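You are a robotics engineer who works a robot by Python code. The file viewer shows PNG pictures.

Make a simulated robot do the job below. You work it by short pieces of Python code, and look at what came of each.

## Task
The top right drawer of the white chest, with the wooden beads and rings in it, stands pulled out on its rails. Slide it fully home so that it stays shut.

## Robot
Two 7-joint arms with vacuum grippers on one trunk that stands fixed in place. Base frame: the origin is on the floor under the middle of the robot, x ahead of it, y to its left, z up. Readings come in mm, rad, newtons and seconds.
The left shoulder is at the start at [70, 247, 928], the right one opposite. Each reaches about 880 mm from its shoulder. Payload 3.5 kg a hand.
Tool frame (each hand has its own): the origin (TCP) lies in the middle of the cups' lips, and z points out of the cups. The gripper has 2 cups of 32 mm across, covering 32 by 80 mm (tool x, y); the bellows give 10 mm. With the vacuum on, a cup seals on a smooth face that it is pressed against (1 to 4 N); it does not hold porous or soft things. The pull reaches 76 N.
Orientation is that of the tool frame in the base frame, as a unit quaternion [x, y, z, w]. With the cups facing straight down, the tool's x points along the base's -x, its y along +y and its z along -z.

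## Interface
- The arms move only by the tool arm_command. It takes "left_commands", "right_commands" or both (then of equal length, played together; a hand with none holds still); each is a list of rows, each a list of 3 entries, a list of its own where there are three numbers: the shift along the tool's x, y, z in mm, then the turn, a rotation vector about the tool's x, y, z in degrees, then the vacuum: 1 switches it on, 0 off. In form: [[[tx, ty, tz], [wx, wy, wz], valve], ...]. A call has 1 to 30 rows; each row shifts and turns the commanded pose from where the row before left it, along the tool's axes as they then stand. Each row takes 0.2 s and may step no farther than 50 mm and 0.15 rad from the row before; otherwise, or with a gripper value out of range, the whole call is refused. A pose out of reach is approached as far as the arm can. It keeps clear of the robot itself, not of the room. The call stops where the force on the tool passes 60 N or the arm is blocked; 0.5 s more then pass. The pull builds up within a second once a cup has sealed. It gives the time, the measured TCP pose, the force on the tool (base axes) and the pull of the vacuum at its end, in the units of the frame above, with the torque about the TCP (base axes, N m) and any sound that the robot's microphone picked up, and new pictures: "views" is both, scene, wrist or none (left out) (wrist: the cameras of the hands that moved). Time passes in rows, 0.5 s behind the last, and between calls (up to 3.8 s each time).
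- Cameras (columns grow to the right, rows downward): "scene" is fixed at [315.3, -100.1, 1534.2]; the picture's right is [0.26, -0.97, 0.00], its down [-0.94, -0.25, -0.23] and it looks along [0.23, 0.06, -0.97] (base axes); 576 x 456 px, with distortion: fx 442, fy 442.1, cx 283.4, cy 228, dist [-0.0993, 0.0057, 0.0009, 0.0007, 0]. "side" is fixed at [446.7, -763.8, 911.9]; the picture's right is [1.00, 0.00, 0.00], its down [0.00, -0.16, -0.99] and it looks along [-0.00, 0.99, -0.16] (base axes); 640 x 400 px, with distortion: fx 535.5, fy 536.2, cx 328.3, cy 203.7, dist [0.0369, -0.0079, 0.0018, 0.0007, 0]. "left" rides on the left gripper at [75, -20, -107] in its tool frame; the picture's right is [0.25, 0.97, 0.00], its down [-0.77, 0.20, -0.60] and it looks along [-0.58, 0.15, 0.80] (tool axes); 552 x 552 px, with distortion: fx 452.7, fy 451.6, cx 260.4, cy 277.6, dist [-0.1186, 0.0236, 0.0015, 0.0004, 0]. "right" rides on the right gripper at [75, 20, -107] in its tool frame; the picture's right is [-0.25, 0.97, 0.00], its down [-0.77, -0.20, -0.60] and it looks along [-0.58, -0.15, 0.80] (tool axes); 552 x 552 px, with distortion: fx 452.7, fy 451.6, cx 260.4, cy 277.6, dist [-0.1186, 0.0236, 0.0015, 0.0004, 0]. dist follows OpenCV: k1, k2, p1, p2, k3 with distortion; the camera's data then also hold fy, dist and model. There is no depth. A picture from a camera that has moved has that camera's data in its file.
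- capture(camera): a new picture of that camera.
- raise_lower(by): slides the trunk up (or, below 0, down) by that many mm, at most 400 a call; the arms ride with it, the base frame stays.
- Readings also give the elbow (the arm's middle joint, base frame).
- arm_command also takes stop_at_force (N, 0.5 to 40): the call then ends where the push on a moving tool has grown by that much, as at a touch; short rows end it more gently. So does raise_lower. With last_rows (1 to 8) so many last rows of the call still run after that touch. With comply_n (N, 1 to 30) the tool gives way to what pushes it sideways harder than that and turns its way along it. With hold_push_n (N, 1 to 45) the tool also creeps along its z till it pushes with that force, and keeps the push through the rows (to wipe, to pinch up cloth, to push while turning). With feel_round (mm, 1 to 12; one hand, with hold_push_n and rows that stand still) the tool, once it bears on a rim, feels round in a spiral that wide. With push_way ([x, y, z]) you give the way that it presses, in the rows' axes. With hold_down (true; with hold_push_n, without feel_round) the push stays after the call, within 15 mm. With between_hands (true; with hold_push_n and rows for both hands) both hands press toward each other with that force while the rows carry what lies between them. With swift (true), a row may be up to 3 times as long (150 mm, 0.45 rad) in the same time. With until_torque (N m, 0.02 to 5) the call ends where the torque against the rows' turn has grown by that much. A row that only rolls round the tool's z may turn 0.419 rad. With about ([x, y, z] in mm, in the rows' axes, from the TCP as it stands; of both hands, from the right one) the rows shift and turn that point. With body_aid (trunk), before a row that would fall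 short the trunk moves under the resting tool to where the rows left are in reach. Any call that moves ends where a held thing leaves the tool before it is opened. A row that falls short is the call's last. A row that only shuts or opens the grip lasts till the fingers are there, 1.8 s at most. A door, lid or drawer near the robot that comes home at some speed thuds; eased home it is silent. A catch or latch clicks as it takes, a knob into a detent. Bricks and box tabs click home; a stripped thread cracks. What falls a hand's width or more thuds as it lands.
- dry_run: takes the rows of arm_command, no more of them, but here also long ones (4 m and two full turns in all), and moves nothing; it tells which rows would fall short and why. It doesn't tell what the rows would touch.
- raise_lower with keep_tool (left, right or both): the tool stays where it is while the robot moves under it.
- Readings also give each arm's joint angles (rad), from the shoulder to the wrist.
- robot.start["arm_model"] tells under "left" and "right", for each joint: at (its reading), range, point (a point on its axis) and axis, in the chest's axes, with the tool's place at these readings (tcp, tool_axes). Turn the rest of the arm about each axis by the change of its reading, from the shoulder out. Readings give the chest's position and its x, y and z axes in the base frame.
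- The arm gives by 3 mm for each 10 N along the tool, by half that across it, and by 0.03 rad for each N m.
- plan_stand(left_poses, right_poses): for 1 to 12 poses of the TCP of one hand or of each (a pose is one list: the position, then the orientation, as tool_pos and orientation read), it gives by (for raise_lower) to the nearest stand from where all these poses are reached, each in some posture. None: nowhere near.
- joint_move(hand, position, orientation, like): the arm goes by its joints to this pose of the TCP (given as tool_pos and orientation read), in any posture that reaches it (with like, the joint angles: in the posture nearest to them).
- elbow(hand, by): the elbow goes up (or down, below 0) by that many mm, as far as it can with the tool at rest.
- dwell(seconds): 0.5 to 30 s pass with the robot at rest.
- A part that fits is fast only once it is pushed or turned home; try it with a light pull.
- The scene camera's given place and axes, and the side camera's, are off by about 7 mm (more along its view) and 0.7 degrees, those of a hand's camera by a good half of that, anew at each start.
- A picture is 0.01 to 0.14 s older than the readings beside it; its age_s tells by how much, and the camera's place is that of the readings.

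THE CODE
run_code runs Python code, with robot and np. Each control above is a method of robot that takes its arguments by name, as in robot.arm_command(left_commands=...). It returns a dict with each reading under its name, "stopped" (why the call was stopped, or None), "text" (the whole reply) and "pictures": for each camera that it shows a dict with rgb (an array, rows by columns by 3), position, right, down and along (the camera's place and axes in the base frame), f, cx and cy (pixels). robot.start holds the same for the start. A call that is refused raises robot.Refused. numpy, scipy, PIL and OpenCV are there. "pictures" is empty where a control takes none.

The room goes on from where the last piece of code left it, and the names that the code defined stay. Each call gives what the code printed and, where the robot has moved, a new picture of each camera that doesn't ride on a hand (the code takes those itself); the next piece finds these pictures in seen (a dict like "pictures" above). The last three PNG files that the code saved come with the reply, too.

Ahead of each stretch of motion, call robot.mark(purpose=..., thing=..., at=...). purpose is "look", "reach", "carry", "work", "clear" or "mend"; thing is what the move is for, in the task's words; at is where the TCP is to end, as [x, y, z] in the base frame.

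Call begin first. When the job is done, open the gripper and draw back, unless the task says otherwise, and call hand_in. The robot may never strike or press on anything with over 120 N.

Request:
begin()

```text
The code runs in /workdir/runs/start0.
time: 0.0
left_tool_pos: [570.7, 297.4, 818.6]
left_orientation: [0.001, 1.0, 0.0, 0.0]
left_wrist_force: [0.1, -0.6, 0.0]
left_wrist_torque: [0.0, 0.0, 0.01]
left_pull: 0.0
left_joint angles: [2.538, 0.052, -0.091, 1.676, -0.012, -0.859, -0.096]
left_elbow: [300.2, 268.4, 1202.8]
right_tool_pos: [555.0, -309.3, 839.5]
right_orientation: [-0.001, 1.0, -0.001, 0.0]
right_wrist_force: [-0.7, 0.3, -0.7]
right_wrist_torque: [0.01, -0.03, 0.01]
right_pull: 0.0
right_joint angles: [2.599, 0.195, 0.086, 1.705, 0.332, -0.873, -0.286]
right_elbow: [278.8, -313.6, 1210.2]
trunk travel left (down, up): [-424.0, 416.0]
chest position: [-0.6, -0.6, 928.0]
chest axes: [[1.0, -0.0002, -0.0002], [0.0002, 1.0, 0.0], [0.0002, 0.0, 1.0]]
at 0 s; pictures: scene, side
```

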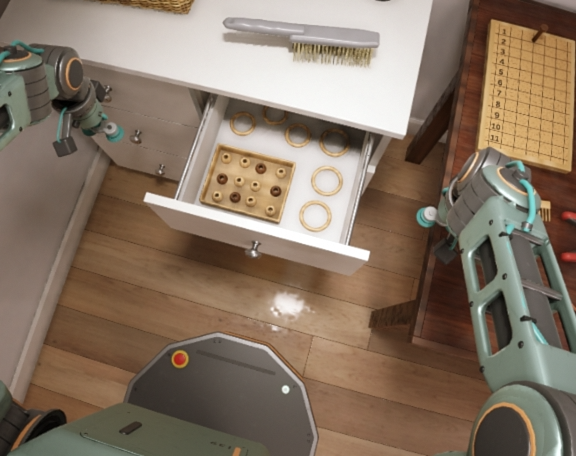

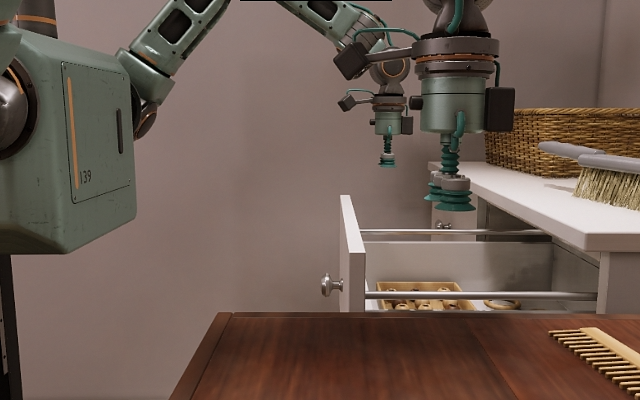

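```python
from PIL import Image
import cv2
print(robot.start.keys())
print(robot.start['arm_model'])
P={}
for c in ['scene','side','left','right']:
    r=robot.capture(camera=c)
    P[c]=r['pictures'][c]
    print(c,{k:v for k,v in P[c].items() if k!='rgb'})
Image.fromarray(P['scene']['rgb']).resize((1728,1368),Image.LANCZOS).save('scene.png')
Image.fromarray(P['side']['rgb']).resize((1920,1200),Image.LANCZOS).save('side.png')
Image.fromarray(np.hstack([P['left']['rgb'],P['right']['rgb']])).resize((1656,828),Image.LANCZOS).save('wr.png')
```

```text
dict_keys(['stopped', 'text', 'time', 'left_tool_pos', 'left_orientation', 'left_wrist_force', 'left_wrist_torque', 'left_pull', 'left_joint angles', 'left_elbow', 'right_tool_pos', 'right_orientation', 'right_wrist_force', 'right_wrist_torque', 'right_pull', 'right_joint angles', 'right_elbow', 'trunk travel left (down, up)', 'chest position', 'chest axes', 'pictures', 'arm_model'])
{'left': {'at': [2.53701, 0.05288, -0.09023, 1.67621, -0.01222, -0.8587, -0.09529], 'range': [[-1.15192, 2.96706], [-0.40143, 2.56563], [-2.56563, 2.56563], [0.03491, 2.51327], [-1.46608, 1.46608], [-2.00713, 2.00713], [-3.00197, 3.00197]], 'point': [[69.8, 174.2, 0.1], [69.8, 246.7, 0.1], [130.7, 252.4, 88.1], [298.0, 268.4, 275.9], [510.9, 291.8, 132.2], [569.4, 297.4, 81.4], [569.4, 297.4, 26.4]], 'axis': [[0.0, -1.0, 0.0], [-0.8228, 0.0, 0.5683], [-0.5675, -0.0528, -0.8217], [-0.1041, 0.9945, 0.008], [0.6504, 0.062, 0.7571], [0.0949, -0.9955, 0.0], [-0.0002, 0.0, 1.0]], 'slides': [False, False, False, False, False, False, False], 'tcp': [569.4, 297.4, -108.6], 'tool_axes': [[-1.0, 0.0002, -0.0002], [0.0002, 1.0, 0.0], [0.0002, 0.0, -1.0]]}, 'right': {'at': [2.59914, 0.19548, 0.08552, 1.70484, 0.33231, -0.87214, -0.28571], 'range': [[-1.15192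, 2.96706], [-0.40143, 2.56563], [-2.56563, 2.56563], [0.03491, 2.51327], [-1.46608, 1.46608], [-2.00713, 2.00713], [-3.00197, 3.00197]], 'point': [[69.8, -174.2, 0.1], [69.8, -246.7, 0.1], [124.1, -267.5, 90.1], [277.5, -313.5, 284.7], [498.1, -291.2, 152.9], [555.2, -308.0, 102.9], [555.2, -308.0, 47.9]], 'axis': [[0.0, -1.0, 0.0], [0.8565, 0.0, -0.5161], [0.5063, -0.1942, 0.8402], [0.0268, 0.9774, 0.2098], [-0.6169, 0.1813, -0.7658], [-0.2819, -0.9594, 0.0], [0.0002, 0.0, -1.0]], 'slides': [False, False, False, False, False, False, False], 'tcp': [555.2, -308.0, -87.1], 'tool_axes': [[-1.0, 0.0002, -0.0002], [0.0002, 1.0, 0.0], [0.0002, 0.0, -1.0]]}}
scene {'position': array([ 315.3, -100.1, 1534.2]), 'right': array([ 0.2598, -0.9657,  0.    ]), 'down': array([-0.9387, -0.2526, -0.2346]), 'along': array([ 0.2265,  0.0609, -0.9721]), 'f': 442.0, 'cx': 283.4, 'cy': 228.0, 'fy': 442.1, 'dist': array([-0.0993,  0.0057,  0.0009,  0.0007,  0.    ]), 'model': 'radial', 'age_s': 0.034}
side {'position': array([ 446.7, -763.8,  911.9]), 'right': array([1.    , 0.0012, 0.    ]), 'down': array([ 2.000e-04, -1.637e-01, -9.865e-01]), 'along': array([-0.0012,  0.9865, -0.1637]), 'f': 535.5, 'cx': 328.3, 'cy': 203.7, 'fy': 536.2, 'dist': array([ 0.0369, -0.0079,  0.0018,  0.0007,  0.    ]), 'model': 'radial', 'age_s': 0.034}
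left {'position': array([495.8, 276.7, 927.2]), 'right': array([-0.2536,  0.9673, -0.0016]), 'down': array([0.7705, 0.203 , 0.6044]), 'along': array([ 0.5849,  0.1521, -0.7967]), 'f': 452.7, 'cx': 260.4, 'cy': 277.6, 'fy': 451.6, 'dist': array([-0.1186,  0.0236,  0.0015,  0.0004,  0.    ]), 'model': 'radial', 'age_s': 0.034}
right {'position': array([ 480.7, -288.5,  946.6]), 'right': array([2.519e-01, 9.678e-01, 9.000e-04]), 'down': array([ 0.7716, -0.2014,  0.6035]), 'along': array([ 0.5842, -0.1514, -0.7974]), 'f': 452.7, 'cx': 260.4, 'cy': 277.6, 'fy': 451.6, 'dist': array([-0.1186,  0.0236,  0.0015,  0.0004,  0.    ]), 'model': 'radial', 'age_s': 0.04}
at 0 s; pictures: scene.png, side.png, wr.png
```

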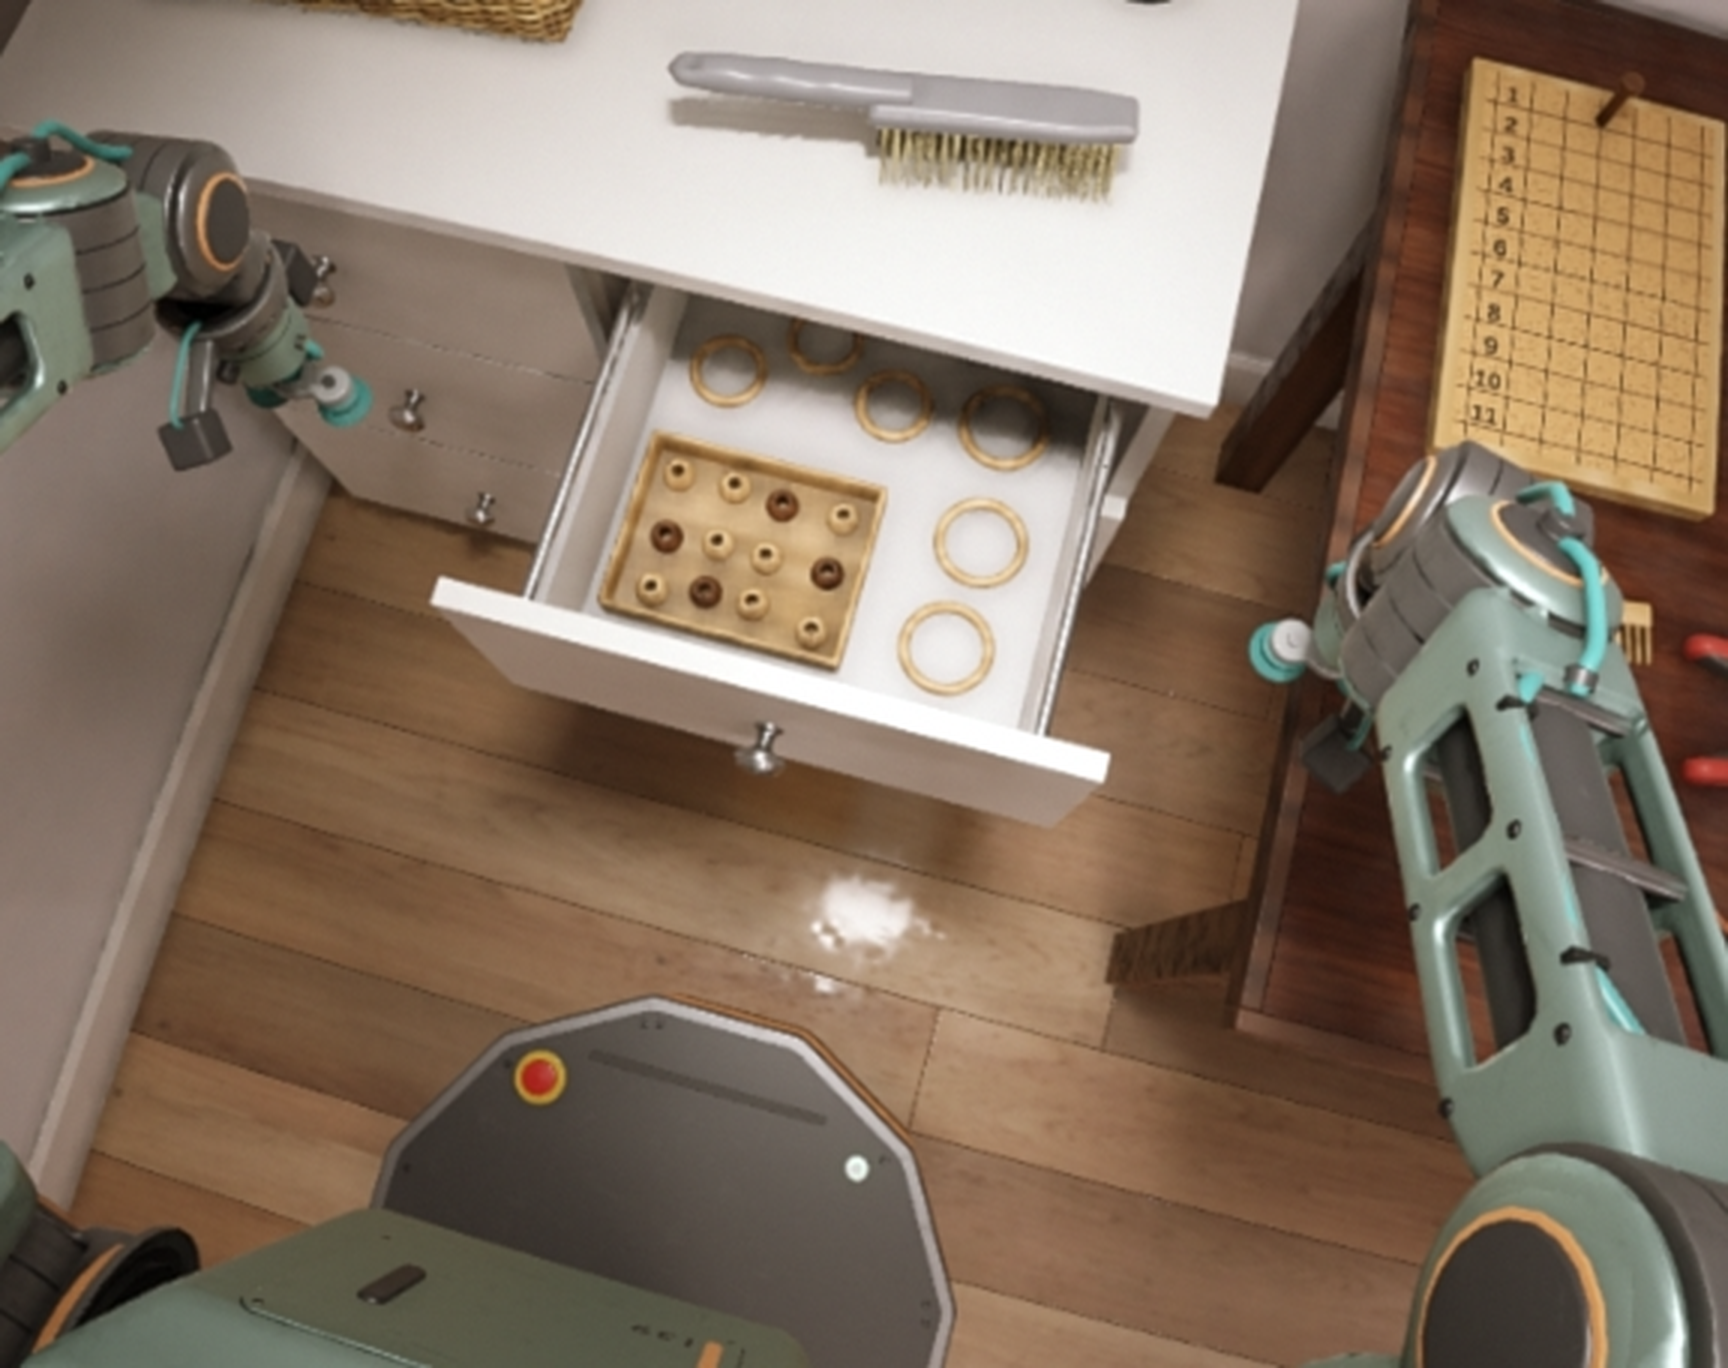

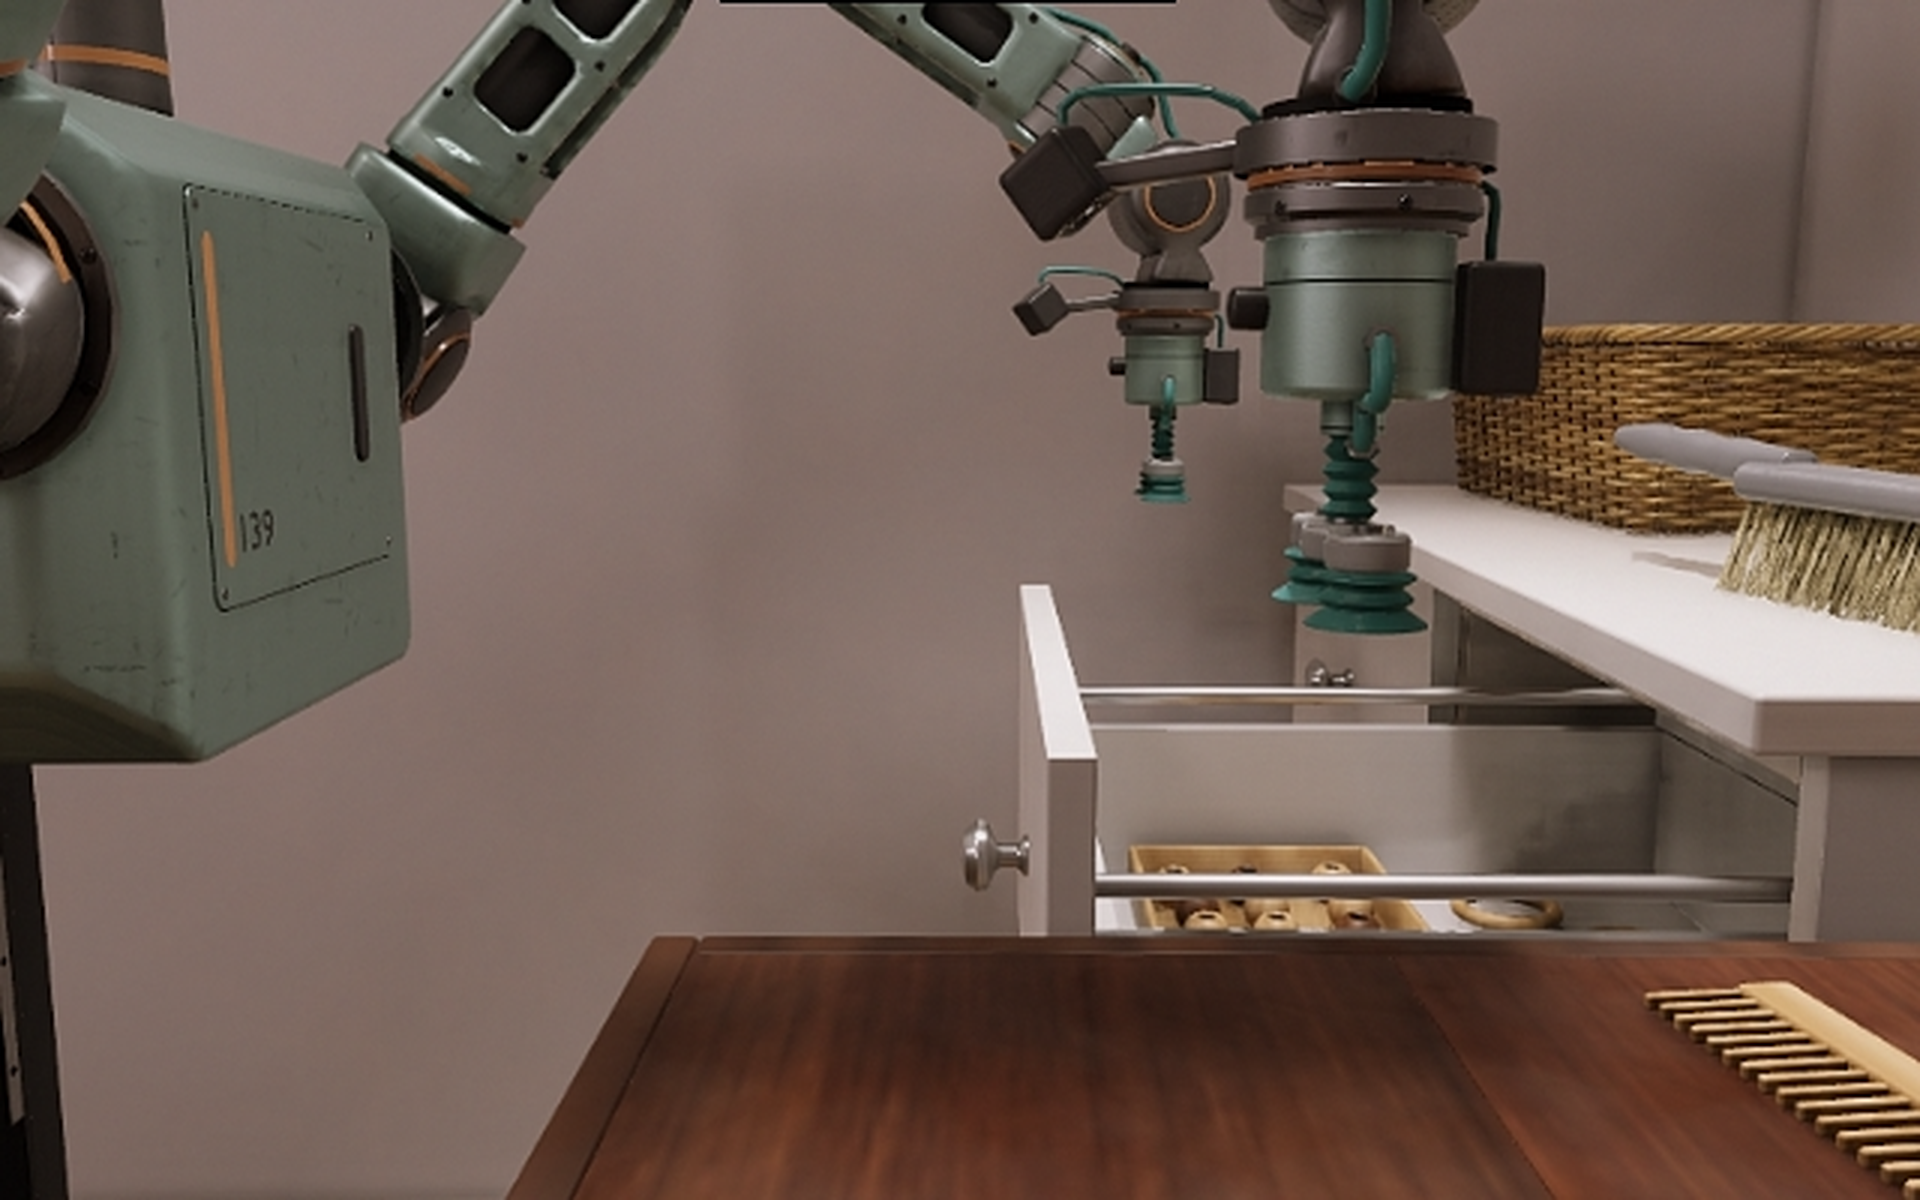

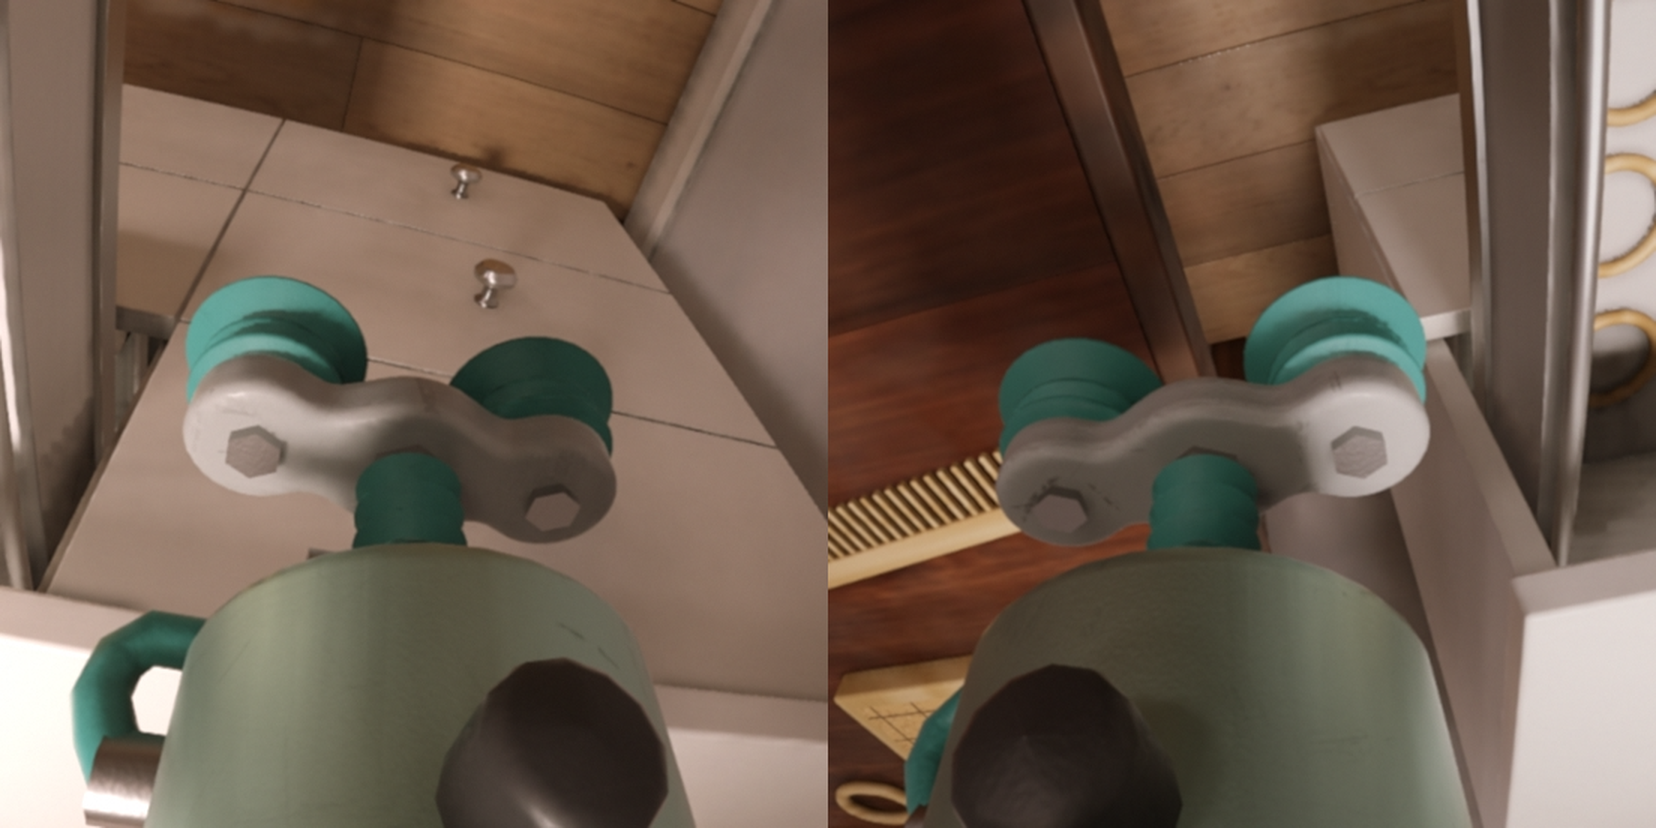

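```python
def ray(p,u,v):
    K=np.array([[p['f'],0,p['cx']],[0,p.get('fy',p['f']),p['cy']],[0,0,1]])
    x,y=cv2.undistortPoints(np.array([[[u,v]]],float),K,np.array(p['dist']))[0,0]
    d=x*p['right']+y*p['down']+p['along']
    return np.array(p['position'],float),d/np.linalg.norm(d)
def tri(*rs):
    A=np.zeros((3,3));b=np.zeros(3)
    for o,d in rs:
        M=np.eye(3)-np.outer(d,d);A+=M;b+=M@o
    X=np.linalg.solve(A,b)
    return X.round(1),[round(float(np.linalg.norm(np.cross(X-o,d))),1) for o,d in rs]
def s3(u,v,k=3): return ((u+.5)/k-.5,(v+.5)/k-.5)
def proj(p,X):
    X=np.atleast_2d(np.array(X,float))-p['position']
    C=np.stack([X@p['right'],X@p['down'],X@p['along']],1)
    K=np.array([[p['f'],0,p['cx']],[0,p.get('fy',p['f']),p['cy']],[0,0,1]])
    return cv2.projectPoints(C,np.zeros(3),np.zeros(3),K,np.array(p['dist']))[0][:,0]
def onpl(r,ax,val):
    o,d=r; return (o+d*(val-o[ax])/d[ax]).round(1)
pts={'LO':((433,603),(1021,587)),'LI':((441,578),(1049,586)),'RO':((1102,781),(1048,759)),'RI':((1109,755),(1097,758)),'knob':((760,757),(978,855)),'knobbase':((768,733),(1026,853)),'top':((1216,407),(1757,700))}
for k,(a,b) in pts.items():
    print(k,tri(ray(P['scene'],*s3(*a)),ray(P['side'],*s3(*b))))
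print('table corner',tri(ray(P['scene'],*s3(1237,1027)),ray(P['side'],*s3(655,937))))
print('front bottom',onpl(ray(P['scene'],*s3(1050,826)),0,470),onpl(ray(P['scene'],*s3(520,686)),0,470))
```

```text
LO (array([472.1, 207.6, 767.4]), [5.2, 5.2])
LI (array([488.8, 208. , 767.9]), [4.8, 4.8])
RO (array([ 472. , -209.1,  767.9]), [4.0, 4.0])
RI (array([ 488.8, -209.6,  768.3]), [3.4, 3.4])
knob (array([ 4.481e+02, -3.000e-01,  6.651e+02]), [6.3, 6.3])
knobbase (array([468.4,  -0.7, 665.6]), [2.9, 2.9])
top (array([ 712. , -222.9,  793.4]), [3.1, 3.1])
table corner (array([ 355.4, -322.6,  744.6]), [4.1, 4.1])
front bottom [ 470.  -204.1  602.2] [470.  192.5 597.1]
at 0 s; pictures: none, as the robot has not moved
```

```python
from scipy.spatial.transform import Rotation as R, Slerp
print('knob2',tri(ray(P['scene'],*s3(408,415)),ray(P['left'],*s3(494,273,1.5))))
print('knob3',tri(ray(P['scene'],*s3(481,514)),ray(P['left'],*s3(465,175,1.5))))
print('knob1',tri(ray(P['scene'],*s3(317,292)),ray(P['side'],*s3(1316,678))))
print('knob1 base',tri(ray(P['scene'],*s3(324,265)),ray(P['side'],*s3(1350,678))))
print('left front edge',onpl(ray(P['side'],*s3(1428,650)),1,210),'carcass',onpl(ray(P['side'],*s3(1826,850)),1,-210))
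print('lower right front corner',tri(ray(P['scene'],*s3(1120,518)),ray(P['right'],*s3(1415-828,322,1.5))))
def rows_from(poses,p0,R0,valve=0):
    rows=[];p=np.array(p0,float);Rc=R0
    for q,Rq in poses:
        rows.append([Rc.inv().apply(np.array(q)-p).tolist(),np.degrees((Rc.inv()*Rq).as_rotvec()).tolist(),valve])
        p=np.array(q,float);Rc=Rq
    return rows
Rt=R.from_matrix(np.array([[0,0,-1],[0,1,0],[1,0,0]],float).T)
print(Rt.as_quat())
def bez(c,t):
    c=[np.array(x,float) for x in c]
    while len(c)>1: c=[a*(1-t)+b*t for a,b in zip(c[:-1],c[1:])]
    return c[0]
st=robot.start
plans={}
for h,ctrl in [('left',[[470,300,815],[425,220,770],[445,90,720]]),('right',[[470,-300,845],[425,-200,800],[445,-90,720]])]:
    p0=np.array(st[h+'_tool_pos']);R0=R.from_quat(st[h+'_orientation'])
    sl=Slerp([0,1],R.concatenate([R0,Rt]))
    N=16
    ts=np.arange(1,N+1)/N; ts=0.4*ts+0.6*(3*ts**2-2*ts**3)
    poses=[(bez([p0]+ctrl,t),sl(t)) for t in ts]
    plans[h]=poses
    full=poses+[(np.array([x,ctrl[-1][1],720]),Rt) for x in np.linspace(480,730,7)]
    print(h,robot.dry_run(**{h+'_commands':rows_from(full,p0,R0)})['text'])
```

```text
knob2 (array([691.7, 406.2, 469. ]), [7.0, 7.0])
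knob3 (array([686.7, 400.9, 246.4]), [5.3, 5.3])
knob1 (array([698.1, 416.6, 668.2]), [6.1, 6.1])
knob1 base (array([723. , 420.9, 666.9]), [4.6, 4.6])
left front edge [717.2 210.  726.9] carcass [ 743.2 -210.   735.1]
lower right front corner (array([ 742.5, -211.7,  524.6]), [0.5, 0.5])
[0.         0.70710678 0.         0.70710678]
left left hand would fall short: row 8, 9, 10, 11, 12, 13, 14, 15, 16 (row 8: joint 4 at its end (1 is at the shoulder); short by 13.0 mm and 0.07 rad; another posture of the arm reaches the last pose; with body_aid the robot looks for a place from which the rows are in reach)
right right hand would fall short: row 8, 9, 10, 11, 12, 13, 14, 15, 16 (row 8: joint 4 at its end (1 is at the shoulder); short by 12.0 mm and 0.07 rad; another posture of the arm reaches the last pose; with body_aid the robot looks for a place from which the rows are in reach)
at 0 s; pictures: scene, side
```

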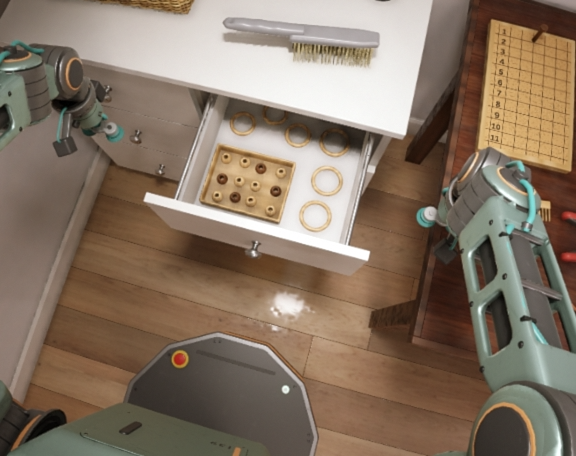

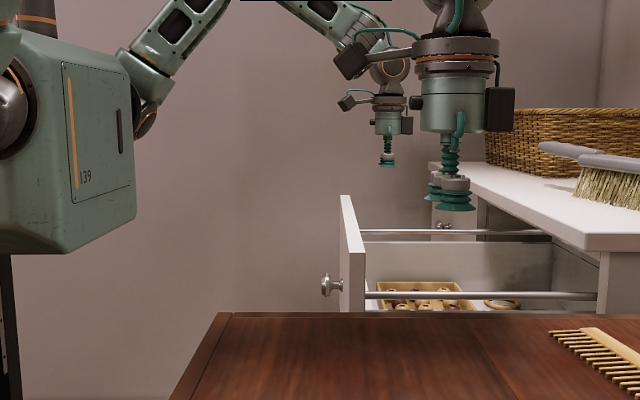

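```python
from scipy.optimize import least_squares
AM=st['arm_model']
def fk(h,q,cz=928):
    m=AM[h];Rr=np.eye(3);t=np.zeros(3);pts=[]
    for i in range(7):
        a=np.array(m['axis'][i]);a=a/np.linalg.norm(a);p=np.array(m['point'][i])
        pts.append(Rr@p+t)
        Ri=R.from_rotvec(a*(q[i]-m['at'][i])).as_matrix()
        t=t+Rr@(p-Ri@p);Rr=Rr@Ri
    off=np.array([0,0,cz])
    return Rr@np.array(m['tcp'])+t+off,R.from_matrix(Rr@np.array(m['tool_axes']).T),np.array(pts)+off
for j4 in [1.67,2.0,2.3,2.4,2.51]:
    q=np.array(AM['left']['at']);q[3]=j4
    _,_,pt=fk('left',q);print(j4,np.linalg.norm(pt[5]-pt[1]))
def ik(h,p,Rq,q0,cz=928):
    rg=np.array(AM[h]['range'])
    def f(q):
        a,b,_=fk(h,q,cz)
        return np.r_[a-p,300*(b*Rq.inv()).as_rotvec(),3*(q-q0)]
    s=least_squares(f,np.clip(q0,rg[:,0]+.031,rg[:,1]-.031),bounds=(rg[:,0]+.03,rg[:,1]-.03))
    return s.x,np.linalg.norm(s.fun[:6])
q=np.array(AM['left']['at'])
for p,Rq in plans['left']:
    q,e=ik('left',p,Rq,q);pt=fk('left',q)[2]
    print(p.round(),q.round(2),round(e,1),pt[3].round(),pt[5].round(),np.linalg.norm(pt[5]-pt[1]).round())
for y in [120,80,0,-80]:
  for z in [720,660]:
    print(y,z,robot.plan_stand(left_poses=[[x,y,z]+Rt.as_quat().tolist() for x in (450,600,730)])['text'])
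```

```text
1.67 510.16535248080373
2.0 426.12387935283834
2.3 339.6951205528744
2.4 309.1184822794756
2.51 274.62131962764835
[561. 297. 818.] [ 2.57  0.05 -0.09  1.75 -0.01 -0.77 -0.1 ] 0.0 [ 288.  269. 1212.] [ 552.  297. 1008.] 491.0
[549. 297. 817.] [ 2.63  0.06 -0.1   1.85 -0.02 -0.65 -0.1 ] 0.0 [ 273.  270. 1223.] [ 526.  297. 1006.] 466.0
[534. 294. 815.] [ 2.68  0.06 -0.1   1.97 -0.02 -0.51 -0.11] 0.0 [ 256.  270. 1234.] [ 496.  294. 1001.] 435.0
[519. 290. 812.] [ 2.74  0.06 -0.1   2.1  -0.02 -0.33 -0.11] 0.0 [ 239.  270. 1243.] [462. 290. 993.] 400.0
[503. 283. 808.] [ 2.78  0.05 -0.09  2.22 -0.03 -0.14 -0.1 ] 0.0 [ 226.  269. 1250.] [426. 283. 982.] 362.0
[488. 273. 802.] [ 2.8   0.05 -0.08  2.35 -0.03  0.09 -0.09] 0.0 [ 220.  265. 1253.] [391. 273. 966.] 324.0
[474. 260. 795.] [ 2.79  0.02 -0.05  2.46 -0.03  0.34 -0.06] 0.0 [ 223.  256. 1252.] [358. 260. 945.] 289.0
[463. 243. 787.] [ 2.72 -0.01  0.01  2.48  0.    0.51  0.02] 22.4 [ 244.  241. 1242.] [353. 243. 925.] 283.0
[453. 225. 778.] [ 2.63 -0.17  0.04  2.48  0.02  0.72  0.19] 43.8 [ 269.  185. 1220.] [350. 219. 896.] 283.0
[447. 204. 768.] [ 2.5  -0.37  0.17  2.48  0.38  0.93  0.67] 55.2 [ 292.  112. 1176.] [338. 189. 857.] 283.0
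[443. 182. 758.] [ 2.19 -0.37  0.46  2.48  1.44  0.95  1.49] 55.7 [ 353.  104. 1096.] [321. 161. 825.] 285.0
[441. 160. 748.] [ 2.23 -0.37  0.52  2.48  1.44  0.93  1.47] 65.1 [ 345.  103. 1107.] [320. 148. 833.] 285.0
[440. 138. 739.] [ 2.26 -0.37  0.56  2.48  1.44  0.92  1.45] 85.5 [ 338.  102. 1117.] [319. 139. 841.] 285.0
[442. 119. 731.] [ 2.26 -0.37  0.58  2.44  1.44  0.92  1.41] 107.1 [ 339.  101. 1116.] [325. 127. 838.] 296.0
[443. 102. 725.] [ 2.23 -0.37  0.59  2.38  1.44  0.93  1.36] 124.4 [ 343.  101. 1109.] [336. 115. 830.] 312.0
[445.  90. 720.] [ 2.21 -0.37  0.59  2.33  1.44  0.95  1.32] 136.5 [ 347.  101. 1102.] [344. 107. 823.] 325.0
120 720 by: -400.0
120 660 by: None
80 720 by: -400.0
80 660 by: -400.0
0 720 by: -400.0
0 660 by: -400.0
-80 720 by: None
-80 660 by: None
at 0 s; pictures: scene, side
```

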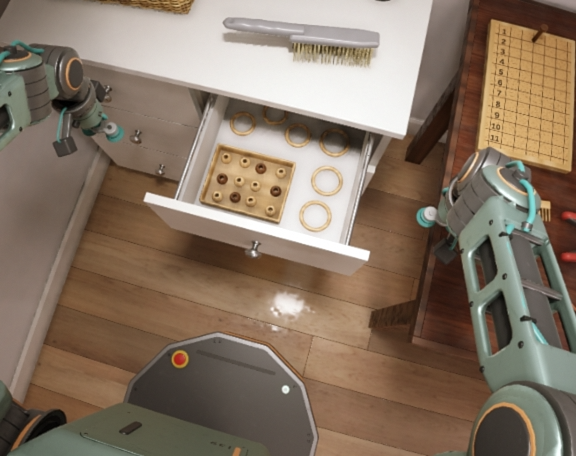

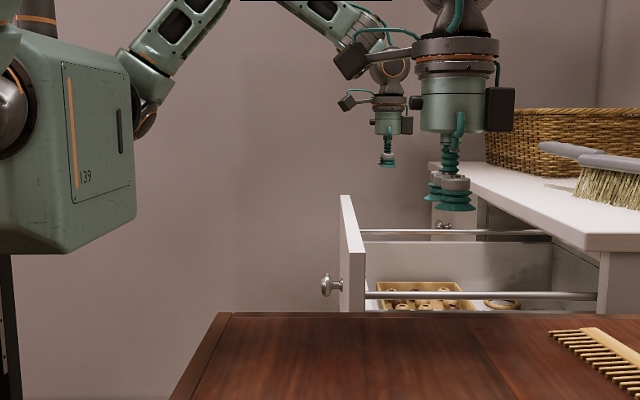

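```python
rng=np.random.default_rng(0)
rg=np.array(AM['left']['range'])
def ik0(h,p,Rq,q0,cz=928,w=0.3):
    def f(q):
        a,b,_=fk(h,q,cz)
        return np.r_[a-p,300*(b*Rq.inv()).as_rotvec(),w*(q-q0)]
    s=least_squares(f,np.clip(q0,rg[:,0]+.031,rg[:,1]-.031),bounds=(rg[:,0]+.03,rg[:,1]-.03),max_nfev=60)
    return s.x,np.linalg.norm(s.fun[:6])
def Rp(pitch,yaw=0,roll=0): return R.from_euler('z',yaw,degrees=True)*R.from_euler('y',90+pitch,degrees=True)*R.from_euler('z',roll,degrees=True)
for pitch in [0,20,35]:
    print('pitch',pitch)
    for i in range(8):
        q0=np.array([1.5,0.2*i-0.2,-0.15*i,2.3,0,1.3,0]) if i<6 else rng.uniform(rg[:,0],rg[:,1])
        q,e=ik0('left',np.array([455,100,710]),Rp(pitch),q0)
        pt=fk('left',q)[2]
        print(q.round(2),round(e,1),pt[3].round(),pt[5].round())
for pitch in [0,10,20,30,40]:
  for y in [160,120,80]:
    print(pitch,y,[robot.plan_stand(left_poses=[[x,y,z]+Rp(pitch).as_quat().tolist() for x in (455,600,730)])['text'] for z in (730,690,650)])
```

```text
pitch 0
[ 1.8   0.15  0.58  2.34  0.    1.98 -0.59] 36.9 [422. 285. 984.] [290. 112. 728.]
[ 1.8   0.15  0.58  2.34  0.    1.98 -0.59] 36.9 [422. 285. 984.] [290. 112. 728.]
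[ 1.8   0.15  0.58  2.34  0.    1.98 -0.59] 36.9 [422. 285. 984.] [290. 112. 728.]
[ 1.8   0.15  0.58  2.34  0.    1.98 -0.59] 36.9 [422. 285. 984.] [290. 112. 728.]
[ 1.8   0.15  0.58  2.34  0.    1.98 -0.59] 36.9 [422. 285. 984.] [290. 112. 728.]
[ 1.8   0.15  0.58  2.34  0.    1.98 -0.59] 36.9 [422. 285. 984.] [290. 112. 728.]
[ 0.52 -0.37 -2.5   0.06  1.44 -1.16  1.29] 261.8 [259. 134. 645.] [400. -28. 467.]
[ 0.54  0.6   1.53  2.19 -1.44  0.46 -2.97] 78.1 [229. 422. 659.] [302. 153. 670.]
pitch 20
[ 1.8   0.22  0.59  2.44 -0.54  1.88 -1.12] 0.0 [419. 306. 985.] [276. 100. 775.]
[ 1.8   0.22  0.59  2.44 -0.53  1.88 -1.12] 0.0 [419. 307. 984.] [276. 100. 775.]
[ 1.8   0.23  0.6   2.44 -0.52  1.88 -1.12] 0.0 [419. 309. 982.] [276. 100. 775.]
[ 1.8   0.23  0.6   2.44 -0.51  1.88 -1.12] 0.0 [419. 311. 981.] [276. 100. 775.]
[ 1.79  0.23  0.61  2.44 -0.51  1.88 -1.12] 0.0 [419. 312. 981.] [276. 100. 775.]
[ 1.79  0.24  0.61  2.44 -0.5   1.88 -1.12] 0.0 [418. 313. 980.] [276. 100. 775.]
[ 0.81  0.66  1.46  2.35 -1.44  1.09 -2.97] 84.1 [286. 441. 718.] [324. 167. 755.]
[-0.89  2.54  2.54  2.48  1.44  1.98  1.29] 506.3 [ 306.  465. 1088.] [178. 495. 841.]
pitch 35
[ 1.61  0.42  0.83  2.45 -0.99  1.85 -1.86] 0.0 [406. 370. 919.] [299. 100. 819.]
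[ 1.68  0.35  0.73  2.45 -1.11  1.85 -1.86] 0.0 [413. 350. 942.] [299. 100. 819.]
[ 1.62  0.41  0.82  2.45 -1.01  1.85 -1.86] 0.0 [408. 367. 923.] [299. 100. 819.]
[ 1.62  0.4   0.81  2.45 -1.02  1.85 -1.86] 0.0 [408. 366. 925.] [299. 100. 819.]
[ 1.63  0.4   0.8   2.45 -1.02  1.85 -1.86] 0.0 [409. 364. 926.] [299. 100. 819.]
[ 1.63  0.39  0.8   2.45 -1.03  1.85 -1.86] 0.0 [409. 363. 927.] [299. 100. 819.]
[ 1.48  0.5   1.    2.45 -0.81  1.85 -1.86] 0.0 [393. 395. 883.] [299. 100. 819.]
[ 0.77  0.58  1.91  2.45 -0.    1.85 -1.85] 0.0 [297. 417. 709.] [299. 100. 819.]
0 160 ['by: -400.0', 'by: None', 'by: None']
0 120 ['by: -400.0', 'by: -400.0', 'by: None']
0 80 ['by: -400.0', 'by: -400.0', 'by: -400.0']
10 160 ['by: 100.0', 'by: 0.0', 'by: 0.0']
10 120 ['by: 0.0', 'by: 0.0', 'by: 0.0']
10 80 ['by: -300.0', 'by: -100.0', 'by: -400.0']
20 160 ['by: 100.0', 'by: 0.0', 'by: 0.0']
20 120 ['by: 0.0', 'by: 0.0', 'by: 0.0']
20 80 ['by: 0.0', 'by: 0.0', 'by: 0.0']
30 160 ['by: 100.0', 'by: 0.0', 'by: 0.0']
30 120 ['by: 0.0', 'by: 0.0', 'by: 0.0']
30 80 ['by: 0.0', 'by: 0.0', 'by: 0.0']
40 160 ['by: 100.0', 'by: 0.0', 'by: 0.0']
40 120 ['by: 0.0', 'by: 0.0', 'by: 0.0']
40 80 ['by: 0.0', 'by: 0.0', 'by: 0.0']
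at 0 s; pictures: scene, side
```

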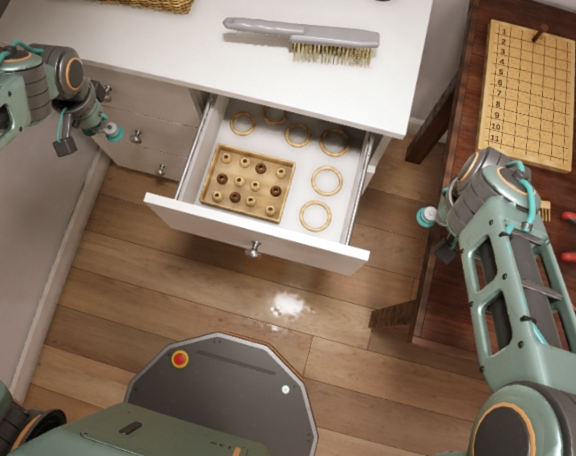

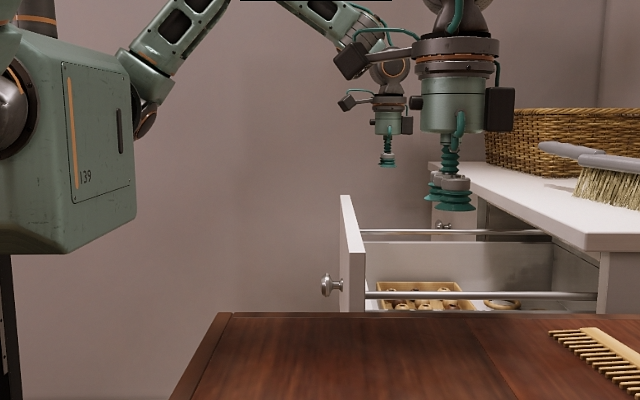

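```python
def boxpts(lo,hi,n=4): return np.array(np.meshgrid(*[np.linspace(a,b,n) for a,b in zip(lo,hi)])).reshape(3,-1).T
G=np.vstack([boxpts([-16,-40,-28],[16,40,0],5),boxpts([-8,-8,-60],[8,8,-28]),boxpts([-32,-45,-135],[32,45,-58],6),boxpts([-56,-20,-102],[-30,20,-60]),boxpts([55,-40,-127],[98,0,-87]),boxpts([-45,-50,-235],[45,50,-135])])
obs=[([472,-210,598],[490,210,769]),([490,-175,598],[745,175,725]),([443,-18,647],[472,18,685]),([712,-225,0],[1200,640,795])]
def clear(p,Rq,obs=obs):
    X=Rq.apply(G)+p
    return [round(float(np.linalg.norm(np.maximum(np.maximum(np.array(lo)-X,X-np.array(hi)),0),axis=1).min())) for lo,hi in obs]
h='left';p0=np.array(st[h+'_tool_pos']);R0=R.from_quat(st[h+'_orientation'])
N=16
ts=np.arange(1,N+1)/N; ts=0.4*ts+0.6*(3*ts**2-2*ts**3)
ctrl=[p0,[450,285,825],[385,130,790],[425,90,700],[448,90,692]]
app=[(bez(ctrl,t),Rp(float(bez([90,88,80,42,25],t)))) for t in ts]
q=np.array(AM['left']['at'])
for p,Rq in app:
    q,e=ik('left',p,Rq,q);pt=fk('left',q)[2]
    print(p.round(),q.round(2),round(e,1),pt[3].round(),pt[5].round(),np.linalg.norm(pt[5]-pt[1]).round(),clear(p,Rq))
rw=rows_from(app,p0,R0)
print([ (round(np.linalg.norm(r[0])),round(np.linalg.norm(r[1]),1)) for r in rw])
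full=app+[(np.array([x,90,692]),Rp(a)) for x,a in zip(np.linspace(475,730,8),[25,22,16,10,4,0,0,0])]
print(robot.dry_run(left_commands=rows_from(full,p0,R0))['text'])
```

```text
[556. 295. 819.] [ 2.57  0.05 -0.09  1.74 -0.01 -0.83 -0.09] 0.0 [ 289.  267. 1211.] [ 555.  295. 1009.] 494.0 [84, 123, 281, 131]
[536. 289. 819.] [ 2.62  0.04 -0.08  1.82 -0.01 -0.78 -0.09] 0.0 [ 275.  264. 1221.] [ 533.  289. 1009.] 472.0 [70, 120, 271, 148]
[514. 279. 818.] [ 2.67  0.03 -0.07  1.93 -0.01 -0.71 -0.07] 0.0 [ 260.  260. 1232.] [ 508.  279. 1008.] 446.0 [57, 112, 258, 167]
[491. 263. 814.] [ 2.72  0.01 -0.04  2.03 -0.01 -0.63 -0.04] 0.0 [ 244.  253. 1242.] [ 479.  263. 1004.] 417.0 [46, 101, 241, 188]
[469. 242. 808.] [ 2.77 -0.01  0.01  2.14 -0.01 -0.52  0.01] 0.0 [ 229.  242. 1249.] [449. 242. 997.] 386.0 [39, 89, 220, 209]
[451. 218. 798.] [ 2.8  -0.05  0.06  2.25 -0.01 -0.38  0.08] 0.0 [ 218.  228. 1254.] [419. 218. 986.] 355.0 [33, 80, 195, 228]
[436. 192. 786.] [ 2.82 -0.1   0.14  2.34 -0.01 -0.21  0.17] 0.0 [ 212.  207. 1255.] [389. 192. 970.] 327.0 [29, 76, 167, 245]
[427. 167. 772.] [ 2.81 -0.18  0.22  2.42  0.   -0.02  0.28] 0.0 [ 212.  178. 1250.] [361. 167. 950.] 303.0 [31, 71, 139, 259]
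[422. 144. 756.] [ 2.79 -0.28  0.3   2.48  0.03  0.19  0.41] 0.0 [ 214.  138. 1238.] [336. 144. 925.] 285.0 [36, 66, 113, 270]
[422. 125. 740.] [ 2.73 -0.37  0.41  2.48  0.17  0.37  0.59] 7.1 [ 227.  106. 1218.] [322. 121. 897.] 283.0 [37, 60, 88, 277]
[425. 111. 725.] [ 2.58 -0.37  0.58  2.48  0.54  0.53  0.82] 9.5 [ 266.  101. 1191.] [307. 105. 867.] 283.0 [35, 54, 68, 275]
[430. 101. 713.] [ 2.36 -0.37  0.72  2.48  1.03  0.66  1.12] 6.7 [ 316.   98. 1142.] [293.  96. 838.] 284.0 [32, 50, 52, 272]
[435.  95. 703.] [ 2.15 -0.37  0.77  2.48  1.44  0.72  1.37] 4.9 [ 354.   97. 1088.] [285.  95. 817.] 286.0 [27, 45, 40, 267]
[441.  91. 697.] [ 2.13 -0.37  0.73  2.43  1.44  0.77  1.35] 22.8 [ 358.   98. 1082.] [297.  95. 809.] 298.0 [23, 41, 34, 263]
[445.  90. 693.] [ 2.12 -0.37  0.7   2.4   1.44  0.8   1.34] 35.2 [ 360.   98. 1078.] [305.  95. 804.] 306.0 [20, 38, 32, 260]
[448.  90. 692.] [ 2.11 -0.37  0.68  2.38  1.44  0.83  1.33] 42.9 [ 362.   99. 1075.] [311.  96. 801.] 311.0 [17, 35, 32, 257]
[(15, np.float64(0.3)), (20, np.float64(0.6)), (25, np.float64(1.0)), (28, np.float64(1.6)), (31, np.float64(2.5)), (32, np.float64(3.6)), (32, np.float64(4.8)), (31, np.float64(5.9)), (28, np.float64(6.8)), (25, np.float64(7.3)), (21, np.float64(7.3)), (17, np.float64(6.8)), (13, np.float64(6.0)), (9, np.float64(4.8)), (6, np.float64(3.5)), (3, np.float64(2.3))]
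left hand would fall short: row 11, 12, 13, 14, 15, 16 (row 11: the arm would meet the robot's body; short by 20.0 mm and 0.122 rad; another posture of the arm reaches the last pose; with body_aid the robot looks for a place from which the rows are in reach)
at 0 s; pictures: scene, side
```

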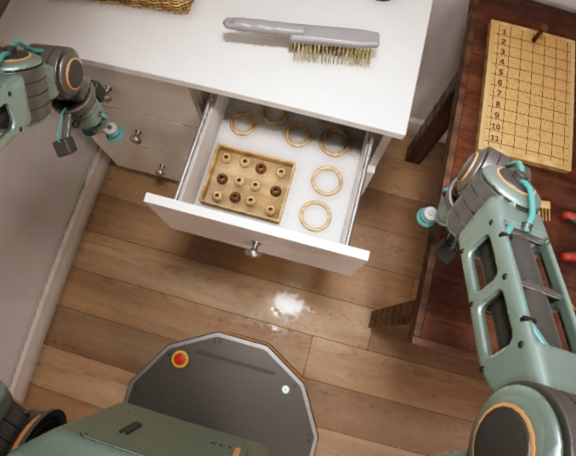

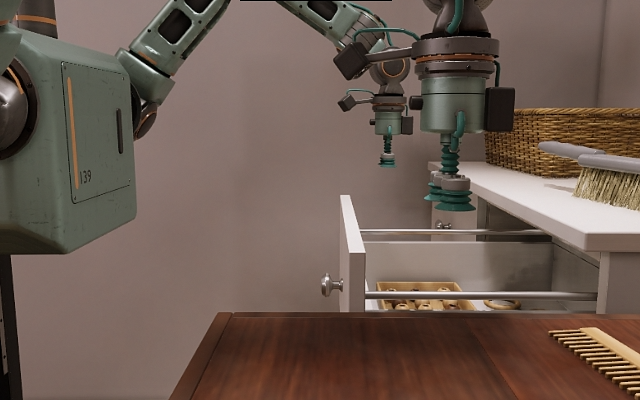

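```python
ctrl=[p0,[470,310,750],[385,310,690],[410,150,690],[448,105,690]]
app=[(bez(ctrl,t),Rp(float(bez([90,85,62,35,28],t)))) for t in ts]
q=np.array(AM['left']['at'])
full=app+[(np.array([x,105,690]),Rp(a)) for x,a in zip(np.linspace(475,730,8),[28,24,18,12,6,2,0,0])]
for p,Rq in full:
    q,e=ik('left',p,Rq,q);pt=fk('left',q)[2]
    print(p.round(),q.round(2),round(e,1),pt[3].round(),pt[5].round(),np.linalg.norm(pt[5]-pt[1]).round(),clear(p,Rq))
rw=rows_from(app,p0,R0)
print([ (round(np.linalg.norm(r[0])),round(float(np.linalg.norm(r[1])),1)) for r in rw])
print(robot.dry_run(left_commands=rows_from(full,p0,R0))['text'])
```

```text
[558. 299. 810.] [ 2.55  0.06 -0.1   1.74 -0.01 -0.8  -0.1 ] 0.0 [ 294.  269. 1207.] [ 556.  299. 1000.] 494.0 [82, 119, 280, 124]
[541. 301. 798.] [ 2.58  0.06 -0.1   1.83 -0.01 -0.71 -0.11] 0.0 [ 287.  271. 1213.] [534. 301. 988.] 471.0 [68, 112, 273, 134]
[521. 302. 784.] [ 2.6   0.06 -0.11  1.94 -0.02 -0.59 -0.12] 0.0 [ 279.  273. 1218.] [506. 302. 974.] 442.0 [55, 104, 264, 150]
[499. 301. 769.] [ 2.63  0.07 -0.12  2.06 -0.02 -0.43 -0.13] 0.0 [ 272.  275. 1223.] [474. 301. 957.] 409.0 [51, 95, 256, 171]
[477. 297. 753.] [ 2.64  0.07 -0.12  2.19 -0.02 -0.25 -0.13] 0.0 [ 267.  276. 1226.] [438. 297. 939.] 372.0 [47, 87, 247, 195]
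[457. 288. 738.] [ 2.64  0.07 -0.11  2.32 -0.03 -0.03 -0.13] 0.0 [ 267.  276. 1226.] [402. 288. 920.] 335.0 [38, 77, 235, 220]
[440. 275. 724.] [ 2.62  0.06 -0.09  2.43 -0.03  0.21 -0.11] 0.0 [ 274.  271. 1222.] [366. 275. 899.] 299.0 [30, 70, 220, 244]
[428. 256. 713.] [ 2.56  0.04 -0.03  2.48 -0.01  0.42 -0.05] 11.9 [ 293.  260. 1209.] [348. 257. 878.] 283.0 [31, 63, 201, 265]
[421. 234. 704.] [ 2.47 -0.07  0.03  2.48  0.01  0.6   0.09] 30.9 [ 315.  220. 1189.] [343. 232. 855.] 283.0 [38, 59, 178, 278]
[418. 208. 698.] [ 2.41 -0.33  0.05  2.48  0.03  0.78  0.36] 40.2 [ 319.  128. 1158.] [331. 199. 830.] 283.0 [42, 60, 153, 282]
[420. 182. 694.] [ 2.31 -0.37  0.31  2.48  0.59  0.89  0.83] 39.2 [ 333.  108. 1128.] [315. 168. 809.] 283.0 [42, 60, 127, 282]
[424. 158. 692.] [ 2.12 -0.37  0.53  2.48  1.25  0.89  1.32] 31.1 [ 363.  102. 1076.] [299. 143. 795.] 284.0 [38, 56, 102, 278]
[430. 138. 690.] [ 2.08 -0.37  0.6   2.48  1.44  0.86  1.43] 22.9 [ 367.  101. 1065.] [295. 131. 797.] 285.0 [33, 51, 81, 273]
[437. 122. 690.] [ 2.11 -0.37  0.63  2.48  1.44  0.85  1.42] 25.5 [ 363.  100. 1074.] [296. 124. 804.] 286.0 [27, 45, 65, 267]
[443. 111. 690.] [ 2.11 -0.37  0.64  2.44  1.44  0.84  1.39] 29.3 [ 363.  100. 1073.] [302. 114. 801.] 296.0 [21, 39, 53, 261]
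[448. 105. 690.] [ 2.1  -0.37  0.65  2.41  1.44  0.84  1.37] 30.7 [ 363.  100. 1072.] [306. 109. 799.] 302.0 [16, 34, 47, 256]
[475. 105. 690.] [ 2.07 -0.37  0.61  2.35  1.44  0.87  1.34] 14.7 [ 368.  101. 1063.] [319. 107. 789.] 318.0 [0, 7, 47, 229]
[511. 105. 690.] [ 2.03 -0.37  0.54  2.24  1.44  0.93  1.31] 8.8 [ 374.  102. 1050.] [345. 106. 773.] 346.0 [0, 0, 42, 194]
[548. 105. 690.] [ 1.98 -0.37  0.46  2.11  1.44  1.    1.29] 10.2 [ 381.  104. 1034.] [375. 107. 755.] 378.0 [0, 0, 42, 159]
[584. 105. 690.] [ 1.92 -0.37  0.39  1.97  1.44  1.06  1.26] 10.3 [ 388.  106. 1014.] [406. 107. 735.] 412.0 [0, 0, 37, 124]
[621. 105. 690.] [ 1.85 -0.37  0.33  1.8   1.44  1.11  1.24] 8.5 [395. 108. 990.] [438. 106. 714.] 448.0 [0, 0, 37, 90]
[657. 105. 690.] [ 1.79 -0.37  0.28  1.65  1.4   1.15  1.19] 0.0 [398. 109. 970.] [467. 105. 697.] 481.0 [0, 0, 37, 54]
[694. 105. 690.] [ 1.78 -0.37  0.21  1.53  1.17  1.13  0.99] 0.0 [399. 111. 968.] [504. 105. 690.] 515.0 [2, 0, 37, 18]
[730. 105. 690.] [ 1.78 -0.37  0.14  1.42  0.91  1.07  0.79] 0.0 [400. 113. 968.] [540. 105. 690.] 546.0 [5, 0, 44, 0]
[(15, 0.8), (21, 1.4), (25, 2.2), (27, 3.2), (27, 4.2), (26, 5.2), (25, 6.0), (25, 6.5), (25, 6.6), (26, 6.3), (26, 5.7), (25, 4.8), (21, 3.8), (17, 2.7), (12, 1.8), (8, 1.0)]
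left hand would fall short: row 8, 9, 10, 11, 12 (row 8: joint 4 at its end (1 is at the shoulder); short by 5.0 mm and 0.017 rad; another posture of the arm reaches the last pose; with body_aid the robot looks for a place from which the rows are in reach)
at 0 s; pictures: scene, side
```

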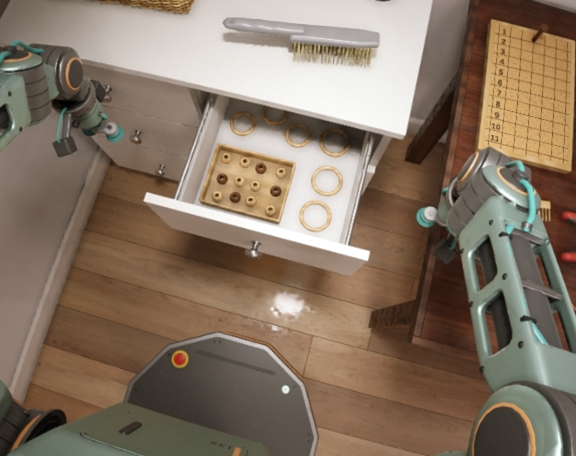

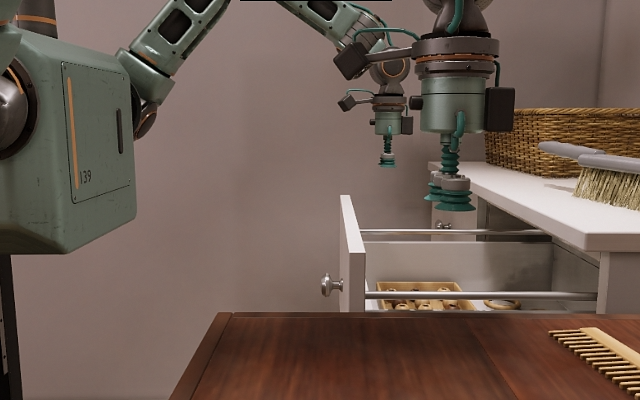

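```python
def mk(ctrl,pit,N=16):
    ts=np.arange(1,N+1)/N; ts=0.4*ts+0.6*(3*ts**2-2*ts**3)
    return [(bez(ctrl,t),Rp(float(bez(pit,t)))) for t in ts]
sh=np.array([69.8,246.7,928])
cands={}
for name,z,y,ctrl,pit in [
 ('a',650,105,[[475,305,720],[400,305,645],[415,160,645]],[90,88,70,40,30]),
 ('b',655,115,[[480,305,715],[405,305,645],[420,170,650]],[90,88,70,42,30]),
 ('c',645,125,[[480,305,710],[405,305,635],[420,180,640]],[90,88,70,42,30])]:
    app=mk([p0]+ctrl+[[448,y,z]],pit)
    cands[name]=app
    print(name,[int(np.linalg.norm(p-Rq.apply([0,0,190])-sh)) for p,Rq in app],[min(clear(p,Rq)) for p,Rq in app])
    full=app+[(np.array([x,y,z]),Rp(a)) for x,a in zip(np.linspace(475,730,8),[30,26,20,14,8,3,0,0])]
    print(robot.dry_run(left_commands=rows_from(full,p0,R0))['text'])
```

```text
a [495, 474, 449, 419, 388, 355, 325, 299, 280, 271, 271, 278, 288, 299, 308, 314] [81, 65, 52, 48, 42, 31, 22, 22, 26, 34, 35, 33, 29, 24, 20, 16]
left hand would fall short: row 10, 11, 13 (row 10: joint 4 at its end (1 is at the shoulder); short by 8.0 mm and 0.035 rad; another posture of the arm reaches the last pose; with body_aid the robot looks for a place from which the rows are in reach)
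b [495, 475, 451, 422, 392, 360, 330, 304, 285, 274, 271, 276, 284, 293, 301, 307] [81, 65, 53, 48, 42, 32, 21, 19, 23, 30, 31, 30, 27, 23, 19, 16]
left hand would fall short: row 11, 12, 13, 14, 15, 16 (row 11: joint 4 at its end (1 is at the shoulder); short by 23.0 mm and 0.105 rad; another posture of the arm reaches the last pose; with body_aid the robot looks for a place from which the rows are in reach)
c [495, 475, 451, 422, 392, 361, 332, 307, 288, 277, 275, 279, 287, 295, 303, 309] [80, 65, 53, 49, 41, 33, 23, 21, 25, 30, 31, 30, 27, 23, 19, 16]
left hand would fall short: row 11, 12, 13, 14, 15, 16 (row 11: the arm would meet the robot's body; short by 8.0 mm and 0.035 rad; another posture of the arm reaches the last pose; with body_aid the robot looks for a place from which the rows are in reach)
at 0 s; pictures: scene, side
```

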